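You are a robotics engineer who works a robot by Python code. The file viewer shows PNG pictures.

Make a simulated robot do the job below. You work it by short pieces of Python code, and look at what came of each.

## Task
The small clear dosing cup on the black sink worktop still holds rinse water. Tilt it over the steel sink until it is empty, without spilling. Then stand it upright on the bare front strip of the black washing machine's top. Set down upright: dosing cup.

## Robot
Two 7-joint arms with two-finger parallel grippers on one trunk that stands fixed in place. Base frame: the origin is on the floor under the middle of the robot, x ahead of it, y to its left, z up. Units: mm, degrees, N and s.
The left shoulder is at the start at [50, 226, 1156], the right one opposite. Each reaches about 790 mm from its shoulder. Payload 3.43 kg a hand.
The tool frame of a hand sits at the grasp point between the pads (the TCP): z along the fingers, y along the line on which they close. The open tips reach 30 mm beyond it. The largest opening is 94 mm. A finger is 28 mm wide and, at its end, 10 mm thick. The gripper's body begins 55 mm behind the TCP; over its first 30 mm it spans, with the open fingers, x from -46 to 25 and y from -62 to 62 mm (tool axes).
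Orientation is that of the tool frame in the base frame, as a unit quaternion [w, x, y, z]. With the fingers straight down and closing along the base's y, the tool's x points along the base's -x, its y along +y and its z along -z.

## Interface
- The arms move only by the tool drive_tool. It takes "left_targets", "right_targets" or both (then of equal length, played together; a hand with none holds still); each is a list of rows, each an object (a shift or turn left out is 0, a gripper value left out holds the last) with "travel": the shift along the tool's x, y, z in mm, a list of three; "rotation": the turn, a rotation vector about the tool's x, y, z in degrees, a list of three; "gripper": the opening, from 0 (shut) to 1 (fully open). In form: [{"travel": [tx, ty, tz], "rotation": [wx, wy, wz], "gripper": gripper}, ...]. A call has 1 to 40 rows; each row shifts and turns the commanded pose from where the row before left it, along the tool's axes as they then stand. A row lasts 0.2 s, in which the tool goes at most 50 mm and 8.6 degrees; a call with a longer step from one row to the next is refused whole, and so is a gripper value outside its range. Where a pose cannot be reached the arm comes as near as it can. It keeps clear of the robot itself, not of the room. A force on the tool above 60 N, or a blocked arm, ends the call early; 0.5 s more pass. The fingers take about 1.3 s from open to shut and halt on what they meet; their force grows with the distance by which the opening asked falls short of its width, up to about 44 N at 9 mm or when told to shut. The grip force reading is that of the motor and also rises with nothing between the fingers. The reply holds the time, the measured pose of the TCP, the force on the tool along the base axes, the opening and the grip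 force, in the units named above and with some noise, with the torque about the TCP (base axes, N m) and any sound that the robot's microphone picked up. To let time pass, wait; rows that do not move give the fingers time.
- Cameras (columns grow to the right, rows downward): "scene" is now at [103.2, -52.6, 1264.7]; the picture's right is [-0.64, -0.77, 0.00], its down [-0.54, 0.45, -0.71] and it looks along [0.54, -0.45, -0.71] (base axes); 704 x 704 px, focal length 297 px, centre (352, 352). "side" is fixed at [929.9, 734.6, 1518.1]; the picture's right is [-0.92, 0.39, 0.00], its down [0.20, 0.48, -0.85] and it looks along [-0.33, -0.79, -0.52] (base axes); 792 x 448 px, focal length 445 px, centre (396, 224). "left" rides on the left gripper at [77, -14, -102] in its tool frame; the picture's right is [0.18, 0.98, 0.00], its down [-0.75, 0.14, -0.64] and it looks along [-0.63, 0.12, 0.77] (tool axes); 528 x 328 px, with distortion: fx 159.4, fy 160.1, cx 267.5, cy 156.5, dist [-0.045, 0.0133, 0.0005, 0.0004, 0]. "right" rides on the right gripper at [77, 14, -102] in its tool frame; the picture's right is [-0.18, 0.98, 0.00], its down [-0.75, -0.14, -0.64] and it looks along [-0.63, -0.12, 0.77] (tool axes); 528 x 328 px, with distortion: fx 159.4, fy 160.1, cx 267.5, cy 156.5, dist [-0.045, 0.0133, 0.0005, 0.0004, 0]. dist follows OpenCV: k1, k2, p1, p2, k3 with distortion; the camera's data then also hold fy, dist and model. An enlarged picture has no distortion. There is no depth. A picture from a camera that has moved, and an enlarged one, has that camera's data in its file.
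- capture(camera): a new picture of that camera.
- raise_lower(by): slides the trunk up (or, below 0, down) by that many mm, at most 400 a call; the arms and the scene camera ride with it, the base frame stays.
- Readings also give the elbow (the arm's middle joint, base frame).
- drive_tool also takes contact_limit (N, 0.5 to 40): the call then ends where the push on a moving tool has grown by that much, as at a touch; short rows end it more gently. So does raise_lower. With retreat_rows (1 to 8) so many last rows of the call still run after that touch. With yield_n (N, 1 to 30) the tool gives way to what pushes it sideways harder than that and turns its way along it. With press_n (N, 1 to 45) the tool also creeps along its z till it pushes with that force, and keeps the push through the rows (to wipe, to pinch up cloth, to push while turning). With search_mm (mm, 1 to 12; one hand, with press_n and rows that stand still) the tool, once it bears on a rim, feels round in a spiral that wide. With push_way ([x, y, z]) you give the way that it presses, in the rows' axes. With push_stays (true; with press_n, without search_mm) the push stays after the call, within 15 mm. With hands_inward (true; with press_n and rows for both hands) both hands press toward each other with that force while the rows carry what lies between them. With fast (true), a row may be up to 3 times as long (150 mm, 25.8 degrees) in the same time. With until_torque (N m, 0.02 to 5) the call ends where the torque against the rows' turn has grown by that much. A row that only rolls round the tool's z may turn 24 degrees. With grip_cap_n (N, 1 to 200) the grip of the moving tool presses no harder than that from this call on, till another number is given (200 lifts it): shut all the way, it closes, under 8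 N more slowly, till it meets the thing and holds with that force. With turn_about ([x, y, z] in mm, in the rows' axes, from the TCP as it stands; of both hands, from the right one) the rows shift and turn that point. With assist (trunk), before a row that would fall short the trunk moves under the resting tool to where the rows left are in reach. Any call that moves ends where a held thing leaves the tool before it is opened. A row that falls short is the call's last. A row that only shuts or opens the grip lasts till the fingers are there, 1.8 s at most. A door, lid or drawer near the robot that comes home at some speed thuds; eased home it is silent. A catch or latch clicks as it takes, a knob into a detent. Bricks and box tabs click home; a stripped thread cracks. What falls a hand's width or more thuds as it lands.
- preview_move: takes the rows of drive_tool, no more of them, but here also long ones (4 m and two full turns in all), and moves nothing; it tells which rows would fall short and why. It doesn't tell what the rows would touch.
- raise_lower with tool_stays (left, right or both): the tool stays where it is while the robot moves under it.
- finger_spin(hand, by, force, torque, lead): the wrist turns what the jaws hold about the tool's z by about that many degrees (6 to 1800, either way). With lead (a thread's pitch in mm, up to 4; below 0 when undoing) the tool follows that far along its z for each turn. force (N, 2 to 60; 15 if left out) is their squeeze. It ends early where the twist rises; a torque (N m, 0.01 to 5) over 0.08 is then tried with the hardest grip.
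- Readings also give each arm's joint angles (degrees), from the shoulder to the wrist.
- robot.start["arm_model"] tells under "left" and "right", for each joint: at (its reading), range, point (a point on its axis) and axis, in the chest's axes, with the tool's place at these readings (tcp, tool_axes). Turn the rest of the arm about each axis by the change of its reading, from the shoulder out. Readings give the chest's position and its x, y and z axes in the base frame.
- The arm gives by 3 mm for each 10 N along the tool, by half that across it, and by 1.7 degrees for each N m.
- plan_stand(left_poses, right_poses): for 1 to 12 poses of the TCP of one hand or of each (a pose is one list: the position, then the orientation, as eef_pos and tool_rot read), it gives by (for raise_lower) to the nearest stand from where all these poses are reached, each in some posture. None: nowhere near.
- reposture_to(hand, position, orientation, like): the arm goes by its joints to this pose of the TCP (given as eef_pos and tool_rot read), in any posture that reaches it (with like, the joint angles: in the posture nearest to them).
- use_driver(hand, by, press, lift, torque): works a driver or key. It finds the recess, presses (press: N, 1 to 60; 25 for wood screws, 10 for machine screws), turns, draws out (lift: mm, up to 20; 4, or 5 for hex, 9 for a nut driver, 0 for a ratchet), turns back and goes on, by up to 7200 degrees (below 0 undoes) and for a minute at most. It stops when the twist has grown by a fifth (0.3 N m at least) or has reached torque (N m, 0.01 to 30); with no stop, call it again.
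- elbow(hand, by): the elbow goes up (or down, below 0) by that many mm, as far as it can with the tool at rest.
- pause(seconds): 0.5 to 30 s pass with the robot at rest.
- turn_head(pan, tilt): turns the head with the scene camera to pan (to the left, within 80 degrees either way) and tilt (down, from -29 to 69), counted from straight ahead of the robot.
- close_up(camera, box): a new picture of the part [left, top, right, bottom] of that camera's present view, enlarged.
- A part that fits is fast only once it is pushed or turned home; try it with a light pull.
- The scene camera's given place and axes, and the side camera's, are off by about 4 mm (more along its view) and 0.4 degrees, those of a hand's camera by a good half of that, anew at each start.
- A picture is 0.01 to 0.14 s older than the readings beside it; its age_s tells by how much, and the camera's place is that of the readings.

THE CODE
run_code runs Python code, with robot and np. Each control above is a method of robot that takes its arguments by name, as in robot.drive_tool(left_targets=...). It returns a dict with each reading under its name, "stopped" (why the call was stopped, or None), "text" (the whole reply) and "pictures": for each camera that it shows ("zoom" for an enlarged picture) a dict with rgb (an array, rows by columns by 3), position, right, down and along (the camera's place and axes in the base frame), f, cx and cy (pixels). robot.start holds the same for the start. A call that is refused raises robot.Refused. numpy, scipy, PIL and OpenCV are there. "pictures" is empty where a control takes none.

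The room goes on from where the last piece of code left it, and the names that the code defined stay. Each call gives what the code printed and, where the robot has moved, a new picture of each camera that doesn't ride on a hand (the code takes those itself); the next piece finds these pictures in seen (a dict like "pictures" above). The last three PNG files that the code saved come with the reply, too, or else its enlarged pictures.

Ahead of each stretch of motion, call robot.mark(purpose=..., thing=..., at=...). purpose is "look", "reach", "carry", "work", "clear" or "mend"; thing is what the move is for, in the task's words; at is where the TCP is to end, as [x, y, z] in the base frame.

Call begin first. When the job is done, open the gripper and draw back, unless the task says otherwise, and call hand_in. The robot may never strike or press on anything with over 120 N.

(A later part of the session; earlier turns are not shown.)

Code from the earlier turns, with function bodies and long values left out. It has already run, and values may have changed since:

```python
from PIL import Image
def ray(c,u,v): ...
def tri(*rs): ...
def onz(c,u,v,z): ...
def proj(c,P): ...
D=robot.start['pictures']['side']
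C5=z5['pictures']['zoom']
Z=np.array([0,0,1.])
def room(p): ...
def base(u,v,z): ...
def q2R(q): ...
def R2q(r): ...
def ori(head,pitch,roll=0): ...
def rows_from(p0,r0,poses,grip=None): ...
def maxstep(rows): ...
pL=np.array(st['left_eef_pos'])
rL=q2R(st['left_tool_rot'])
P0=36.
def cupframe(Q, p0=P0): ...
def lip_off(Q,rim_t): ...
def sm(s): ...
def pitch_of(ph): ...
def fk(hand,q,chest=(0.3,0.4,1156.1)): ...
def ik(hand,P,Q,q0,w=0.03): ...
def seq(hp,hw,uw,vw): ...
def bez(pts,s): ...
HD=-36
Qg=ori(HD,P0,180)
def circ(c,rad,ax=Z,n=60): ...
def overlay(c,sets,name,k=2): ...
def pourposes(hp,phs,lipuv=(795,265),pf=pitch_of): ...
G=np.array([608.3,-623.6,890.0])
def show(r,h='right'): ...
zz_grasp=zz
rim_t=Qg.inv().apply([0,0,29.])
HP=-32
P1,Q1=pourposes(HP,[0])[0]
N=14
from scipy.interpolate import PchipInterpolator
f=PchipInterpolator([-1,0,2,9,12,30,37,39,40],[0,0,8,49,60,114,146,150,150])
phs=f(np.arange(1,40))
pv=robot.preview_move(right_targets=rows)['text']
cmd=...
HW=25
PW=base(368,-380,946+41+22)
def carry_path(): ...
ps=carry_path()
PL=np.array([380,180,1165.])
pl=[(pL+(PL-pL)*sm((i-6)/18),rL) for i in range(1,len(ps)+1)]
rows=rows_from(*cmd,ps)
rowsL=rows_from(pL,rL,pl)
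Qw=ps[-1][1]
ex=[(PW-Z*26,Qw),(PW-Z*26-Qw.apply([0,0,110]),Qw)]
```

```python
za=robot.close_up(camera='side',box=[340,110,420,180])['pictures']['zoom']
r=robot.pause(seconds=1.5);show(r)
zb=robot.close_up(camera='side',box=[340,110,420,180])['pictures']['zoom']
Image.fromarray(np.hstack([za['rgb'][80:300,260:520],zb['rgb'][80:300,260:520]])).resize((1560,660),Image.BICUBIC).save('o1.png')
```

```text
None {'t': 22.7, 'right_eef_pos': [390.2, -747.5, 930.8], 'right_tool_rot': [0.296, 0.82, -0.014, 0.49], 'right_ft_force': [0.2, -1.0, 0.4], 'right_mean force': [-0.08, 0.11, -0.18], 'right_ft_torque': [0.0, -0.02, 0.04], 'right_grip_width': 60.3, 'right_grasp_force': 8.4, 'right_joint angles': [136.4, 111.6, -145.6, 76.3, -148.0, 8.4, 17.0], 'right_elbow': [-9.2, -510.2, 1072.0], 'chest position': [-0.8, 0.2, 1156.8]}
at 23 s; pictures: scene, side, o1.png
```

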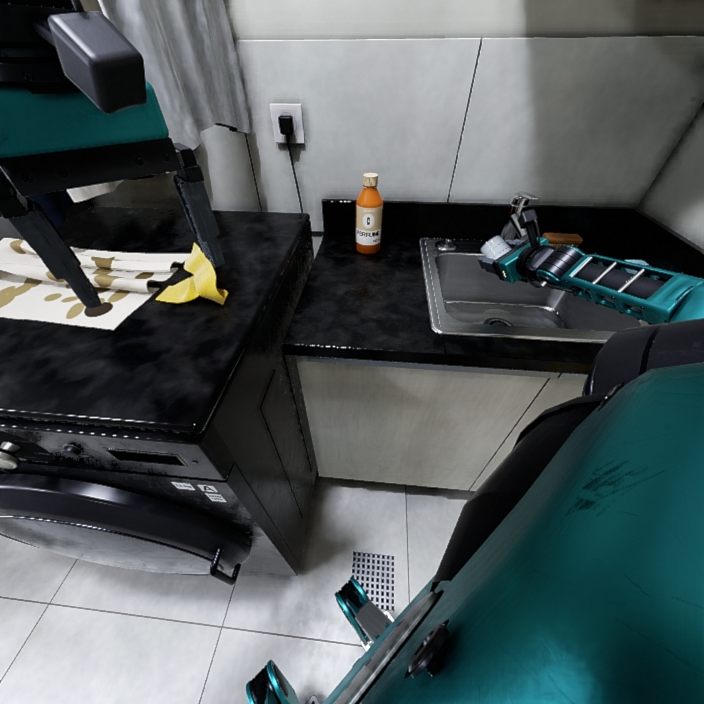

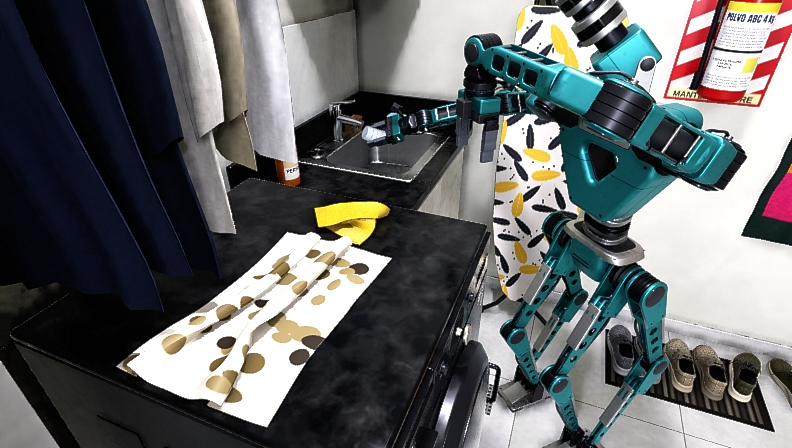

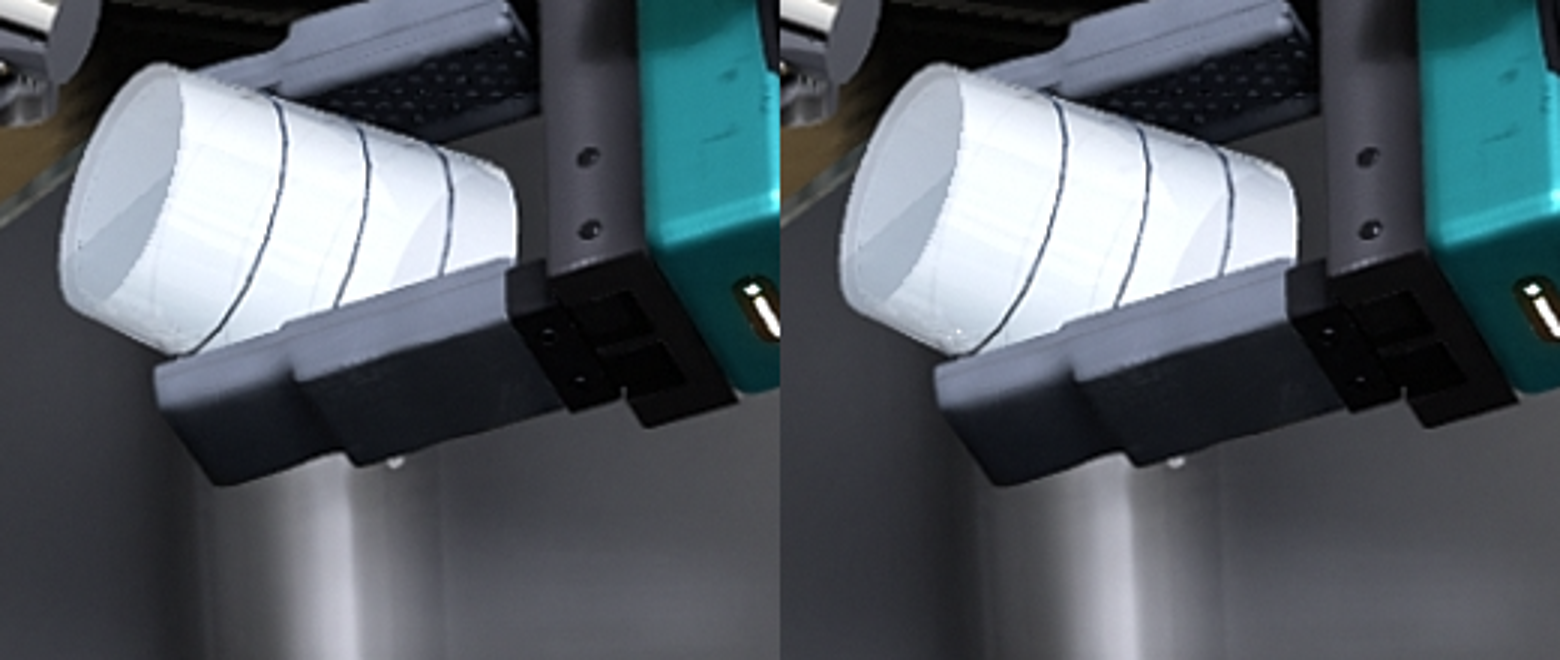

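```python
def trap(N,k):
    v=np.minimum(1,np.minimum(np.arange(1,N+1),np.arange(N,0,-1))/k);return np.cumsum(v)/v.sum()
E=base(775,225,965)
ps1=[(cmd[0]+(E-cmd[0])*s**2,ori(HP,20+(P0-20)*sm(s/0.6),180+150*(1-s))) for s in trap(21,3)]
ps2=[(bez([E,base(670,90,1030),base(420,-130,1060),base(372,-345,1055),PW],s),ori(HP+(HW-HP)*sm(s),P0,180)) for s in trap(24,6)]
pl=[(pL+(PL-pL)*sm(i/11),rL) for i in range(1,len(ps2)+1)]
rows1=rows_from(*cmd,ps1);rows2=rows_from(*ps1[-1],ps2);rowsL=rows_from(pL,rL,pl)
print(maxstep(rows1),maxstep(rows2),maxstep(rowsL))
print('hand gap',min(min(np.linalg.norm(a[0]-a[1].apply([0,0,d])-b[0]) for d in(0,100,190)) for a,b in zip(ps2,pl)))
sub=ps1[1::2]+ps1[-1:]
pv=robot.preview_move(right_targets=rows_from(*cmd,sub+ps2+ex),left_targets=rows_from(pL,rL,[(pL,rL)]*len(sub)+pl+pl[-2:]))['text'];print(pv)
if pv.startswith('every') and maxstep(rows2)[0]<50 and maxstep(rows1)[1]<8.6:
    robot.mark(purpose='work',thing='dosing cup',at=[float(a) for a in E])
    r=robot.drive_tool(right_targets=rows1);cmd=ps1[-1];show(r)
    pv=robot.preview_move(right_targets=rows2,left_targets=rowsL)['text'];print(pv)
    if r['stopped'] is None and pv.startswith('every') and np.linalg.norm(np.array(r['right_eef_pos'])-E)<8:
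        robot.mark(purpose='carry',thing='dosing cup',at=[float(a) for a in PW-Z*22])
        r=robot.drive_tool(right_targets=rows2,left_targets=rowsL);cmd=ps2[-1];print(r['text'],PW)
        zz=robot.close_up(camera='right',box=[130,50,410,224])['pictures']['zoom']
        u,v=proj(D,PW);zs=robot.close_up(camera='side',box=[int(u-70),int(v-35),int(u+70),int(v+55)])['pictures']['zoom']
        zc=robot.close_up(camera='scene',box=[0,240,220,460])['pictures']['zoom']
```

```text
(np.float64(5.5), np.float64(8.2)) (np.float64(51.3), np.float64(4.5)) (np.float64(34.2), np.float64(0.0))
hand gap 236.5418520545099
every row is in reach
at 23 s; pictures: scene, side
```

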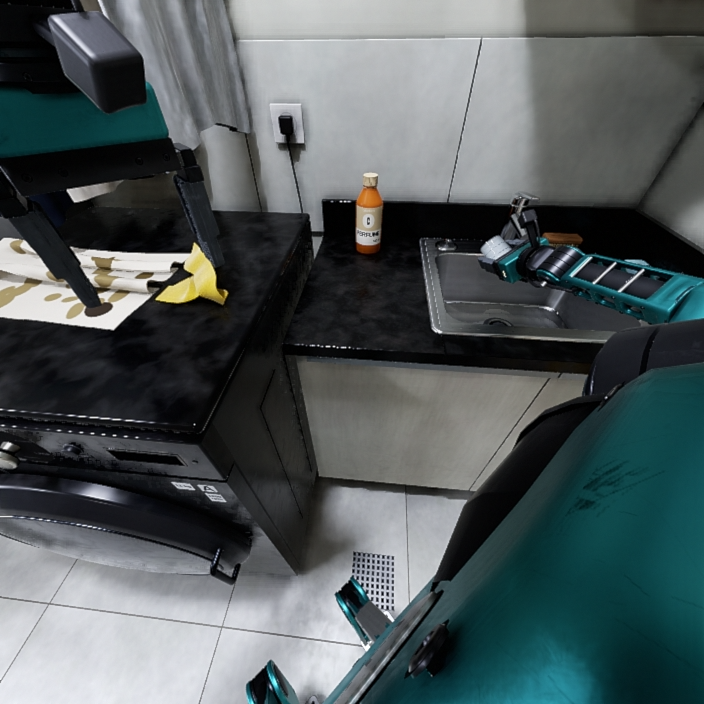

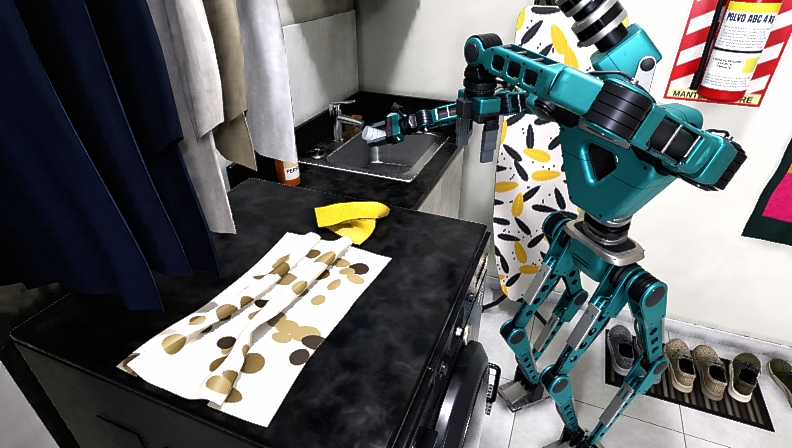

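```python
ps2=[(bez([E,base(670,90,1030),base(420,-130,1060),base(372,-345,1055),PW],s),ori(HP+(HW-HP)*sm(s),P0,180)) for s in trap(26,6)]
pl=[(pL+(PL-pL)*sm(i/12),rL) for i in range(1,len(ps2)+1)]
rows2=rows_from(*ps1[-1],ps2);rowsL=rows_from(pL,rL,pl)
print(maxstep(rows1),maxstep(rows2),maxstep(rowsL))
assert maxstep(rows2)[0]<50
robot.mark(purpose='work',thing='dosing cup',at=[float(a) for a in E])
r=robot.drive_tool(right_targets=rows1);cmd=ps1[-1];show(r)
pv=robot.preview_move(right_targets=rows2,left_targets=rowsL)['text'];print(pv)
if r['stopped'] is None and pv.startswith('every') and np.linalg.norm(np.array(r['right_eef_pos'])-E)<8:
    robot.mark(purpose='carry',thing='dosing cup',at=[float(a) for a in PW-Z*22])
    r=robot.drive_tool(right_targets=rows2,left_targets=rowsL);cmd=ps2[-1];print(r['text'],PW)
    zz=robot.close_up(camera='right',box=[130,50,410,224])['pictures']['zoom']
    u,v=proj(D,PW);zs=robot.close_up(camera='side',box=[int(u-70),int(v-35),int(u+70),int(v+55)])['pictures']['zoom']
    zc=robot.close_up(camera='scene',box=[0,240,220,460])['pictures']['zoom']
```

```text
(np.float64(5.5), np.float64(8.2)) (np.float64(46.4), np.float64(4.1)) (np.float64(31.2), np.float64(0.0))
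None {'t': 27.5, 'right_eef_pos': [392.0, -706.4, 966.8], 'right_tool_rot': [0.437, 0.247, 0.856, -0.127], 'right_ft_force': [0.8, 0.0, 0.6], 'right_ft_torque': [-0.01, 0.01, -0.02], 'right_grip_width': 60.3, 'right_grasp_force': 7.9, 'right_joint angles': [54.6, 103.8, -78.9, 88.0, -122.4, 18.6, -130.5], 'right_elbow': [8.6, -526.7, 1191.6], "right joints allow a turn about the tool's z of": [350.0, -100.0], 'chest position': [0.7, -1.0, 1155.4]}
every row is in reach
t: 32.9
left_eef_pos: [381.7, 177.0, 1164.3]
left_tool_rot: [0.0, 0.0, 1.0, 0.001]
left_ft_force: [0.0, 0.5, -0.5]
left_ft_torque: [-0.02, -0.01, -0.02]
left_grip_width: 94.0
left_grasp_force: 0.1
left_joint angles: [120.7, 44.9, -89.6, 106.3, -62.3, 104.5, -114.9]
left_elbow: [247.0, 425.0, 1269.8]
right_eef_pos: [531.6, 8.4, 1010.7]
right_tool_rot: [0.445, -0.19, 0.87, 0.096]
right_ft_force: [0.1, 0.5, -1.0]
right_ft_torque: [0.0, 0.02, -0.01]
right_grip_width: 60.3
right_grasp_force: 7.9
right_joint angles: [74.7, 25.5, -78.8, 108.3, -147.9, 68.8, -118.5]
right_elbow: [324.5, -338.2, 1084.6]
left joints allow a turn about the tool's z of: [60.0, -310.0]
right joints allow a turn about the tool's z of: [320.0, -120.0]
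trunk travel left (down, up): [-184.0, 83.0]
chest position: [0.2, -0.8, 1154.9]
chest axes: [[1.0, 0.0, 0.0], [0.0, 1.0, -0.0001], [0.0, 0.0001, 1.0]]
head pan, tilt: [-39.8, 45.0] [ 528.84374506   12.17757397 1009.        ]
at 33 s; pictures: scene, side, 069_zoom.png, 070_zoom.png, 071_zoom.png
```

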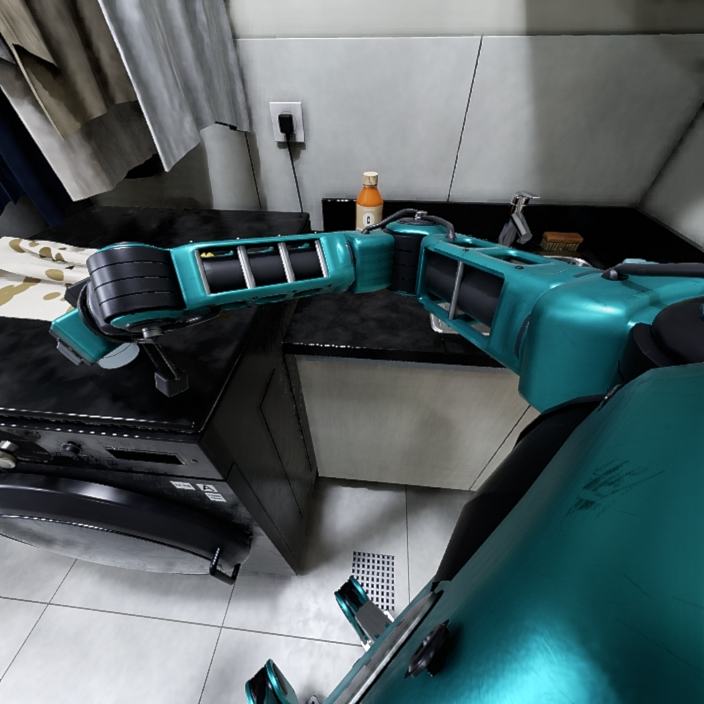

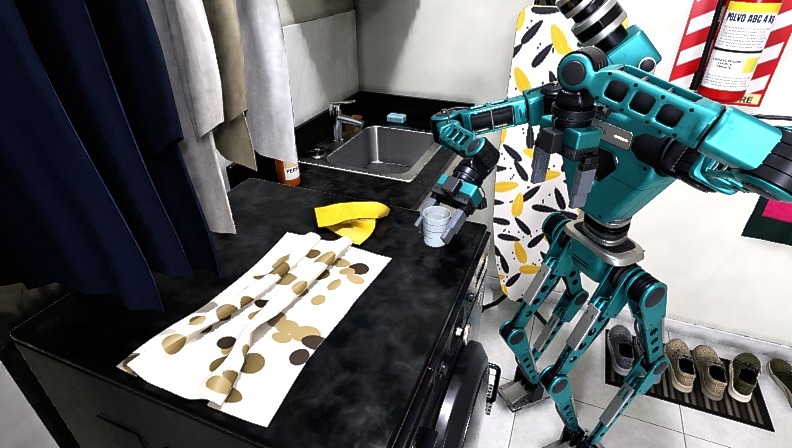

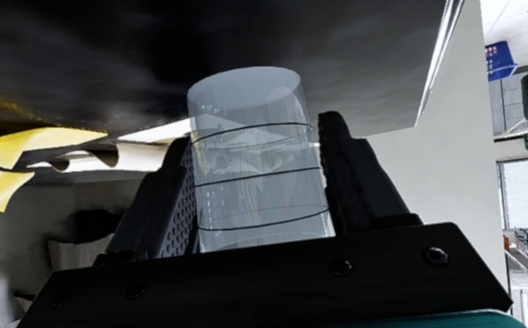

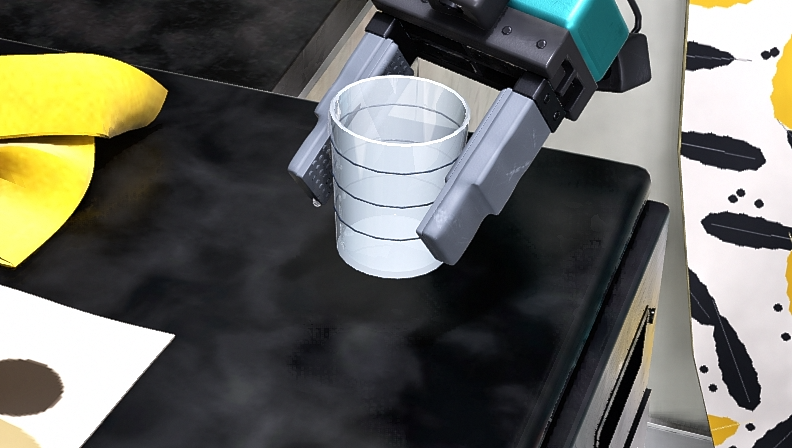

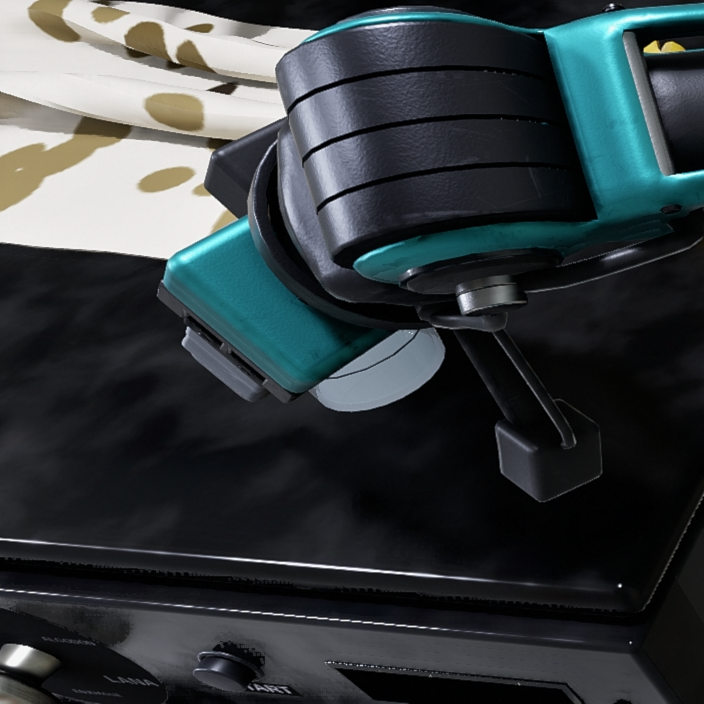

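```python
dz=np.cumsum([4,5,4,2.5]+[1.3]*11)
ps=[(cmd[0]-Z*d,cmd[1]) for d in dz]
r=robot.drive_tool(right_targets=rows_from(*cmd,ps),contact_limit=2.5);print(r['text'])
zz=robot.close_up(camera='right',box=[130,50,410,224])['pictures']['zoom']
zs=robot.close_up(camera='side',box=[int(u-70),int(v-35),int(u+70),int(v+55)])['pictures']['zoom']
```

```text
t: 35.4
left_eef_pos: [381.6, 176.9, 1164.3]
left_tool_rot: [0.0, 0.0, 1.0, 0.001]
left_ft_force: [-0.6, -0.3, -0.6]
left_ft_torque: [0.01, 0.0, 0.01]
left_grip_width: 94.0
left_grasp_force: 0.0
left_joint angles: [120.7, 44.9, -89.5, 106.3, -62.3, 104.5, -114.9]
left_elbow: [247.0, 425.0, 1269.8]
right_eef_pos: [530.8, 10.4, 992.0]
right_tool_rot: [0.445, -0.19, 0.87, 0.096]
right_ft_force: [0.0, 0.2, 0.7]
right_ft_torque: [0.0, 0.03, -0.03]
right_grip_width: 60.3
right_grasp_force: 8.2
right_joint angles: [72.7, 25.5, -80.2, 107.7, -150.6, 67.1, -117.5]
right_elbow: [322.6, -340.8, 1075.4]
right joints allow a turn about the tool's z of: [320.0, -130.0]
trunk travel left (down, up): [-182.0, 84.0]
chest position: [0.1, -0.9, 1154.8]
chest axes: [[1.0, 0.0, 0.0001], [0.0, 1.0, 0.0], [-0.0001, 0.0, 1.0]]
head pan, tilt: [-39.8, 45.0]
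stopped in row 10 (right hand): the force on the tool changed by as much as was asked; the commanded pose now lies on the row's line, as far along as the tool got
at 35 s; pictures: scene, side, 074_zoom.png, 075_zoom.png
```

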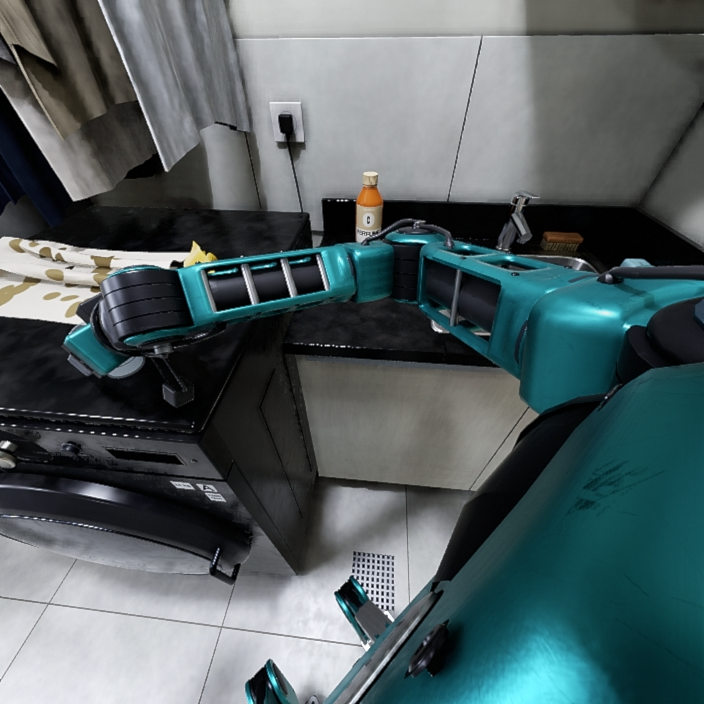

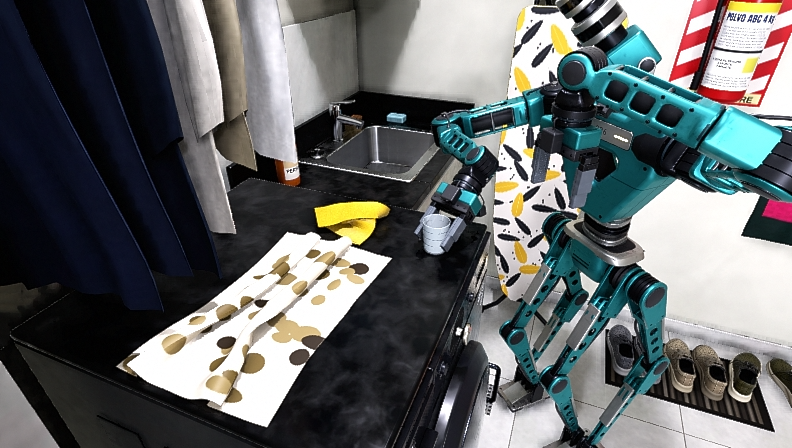

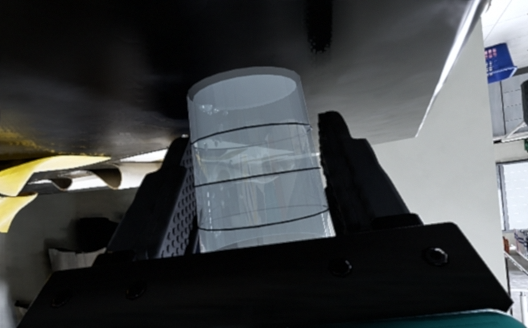

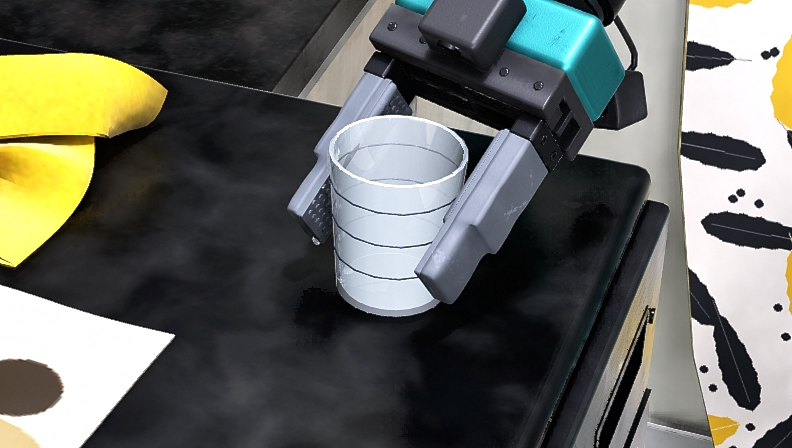

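```python
pc=np.array(r['right_eef_pos']);Qc=cmd[1]
end=pc-Qc.apply([0,0,125])+Z*25
ps=[(bez([pc,pc-Qc.apply([0,0,70]),end],sm(i/8)),Qc) for i in range(1,9)]
rows=[{'gripper':1.0}]+rows_from(pc,Qc,ps)
pv=robot.preview_move(right_targets=rows)['text'];print(pv)
if pv.startswith('every'):
    robot.mark(purpose='clear',thing='dosing cup',at=[float(a) for a in end])
    r=robot.drive_tool(right_targets=rows);print(r['text'])
    zz=robot.close_up(camera='right',box=[130,0,410,174])['pictures']['zoom']
    zs=robot.close_up(camera='side',box=[int(u-70),int(v-35),int(u+70),int(v+55)])['pictures']['zoom']
    zk=robot.close_up(camera='side',box=[290,80,480,200])['pictures']['zoom']
```

```text
every row is in reach
t: 38.0
left_eef_pos: [381.6, 176.9, 1164.3]
left_tool_rot: [0.0, 0.0, 1.0, 0.001]
left_ft_force: [-1.2, 0.2, -0.3]
left_ft_torque: [0.0, 0.0, 0.0]
left_grip_width: 94.0
left_grasp_force: 0.0
left_joint angles: [120.7, 44.9, -89.5, 106.3, -62.3, 104.5, -114.9]
left_elbow: [247.0, 425.0, 1269.8]
right_eef_pos: [438.5, -31.2, 1088.7]
right_tool_rot: [0.445, -0.19, 0.87, 0.096]
right_ft_force: [-0.5, -0.5, 0.5]
right_ft_torque: [-0.05, 0.0, -0.03]
right_grip_width: 93.9
right_grasp_force: 0.0
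right_joint angles: [81.9, 34.1, -71.7, 131.2, -136.6, 84.7, -112.6]
right_elbow: [313.4, -381.5, 1127.3]
right joints allow a turn about the tool's z of: [320.0, -130.0]
trunk travel left (down, up): [-182.0, 84.0]
chest position: [0.2, -0.9, 1154.9]
chest axes: [[1.0, 0.0, 0.0], [0.0, 1.0, 0.0], [0.0, 0.0, 1.0]]
head pan, tilt: [-39.8, 45.0]
at 38 s; pictures: scene, side, 079_zoom.png, 080_zoom.png, 081_zoom.png
```

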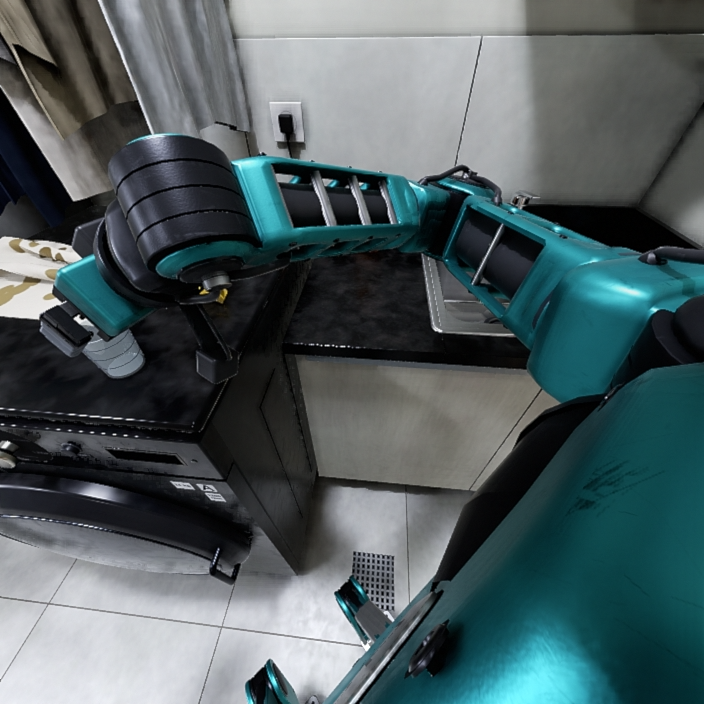

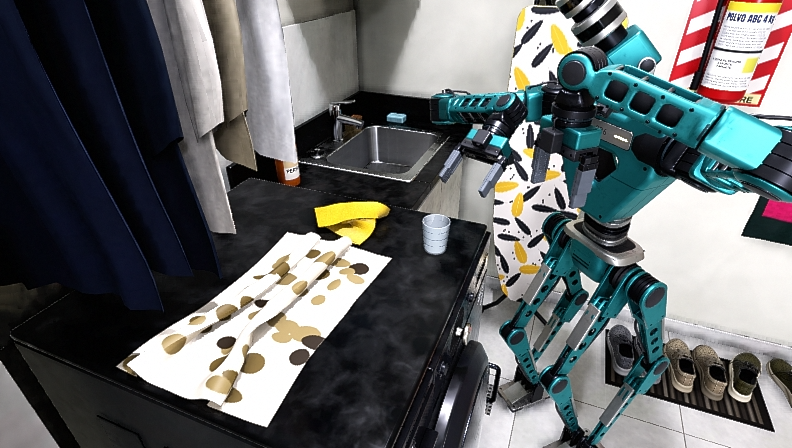

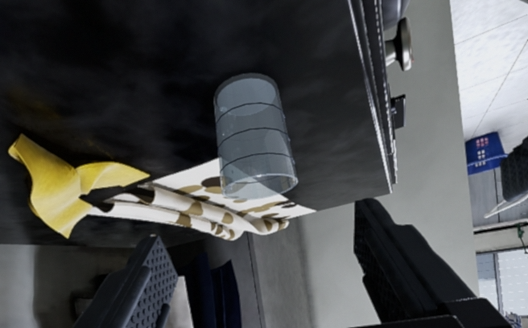

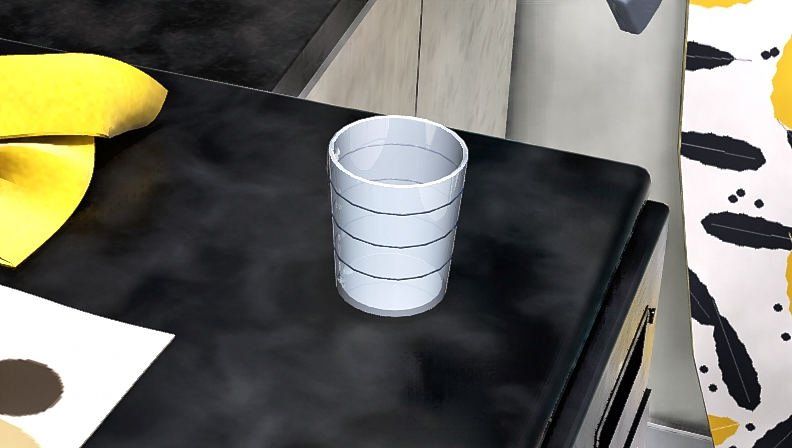

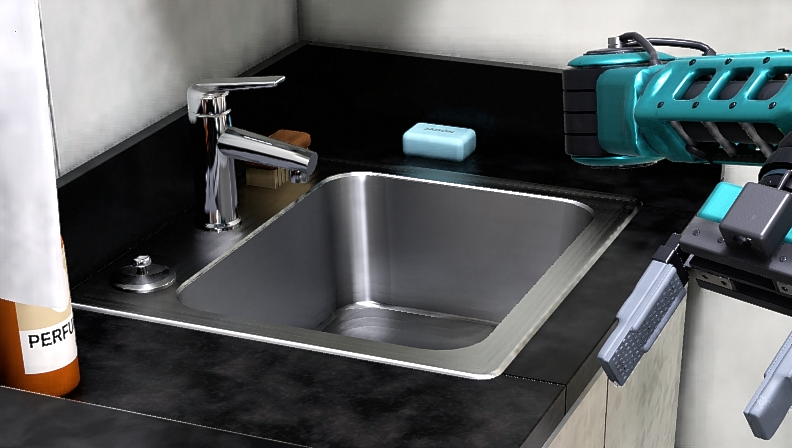

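Request:
hand_in()

```text
Handed in.
```

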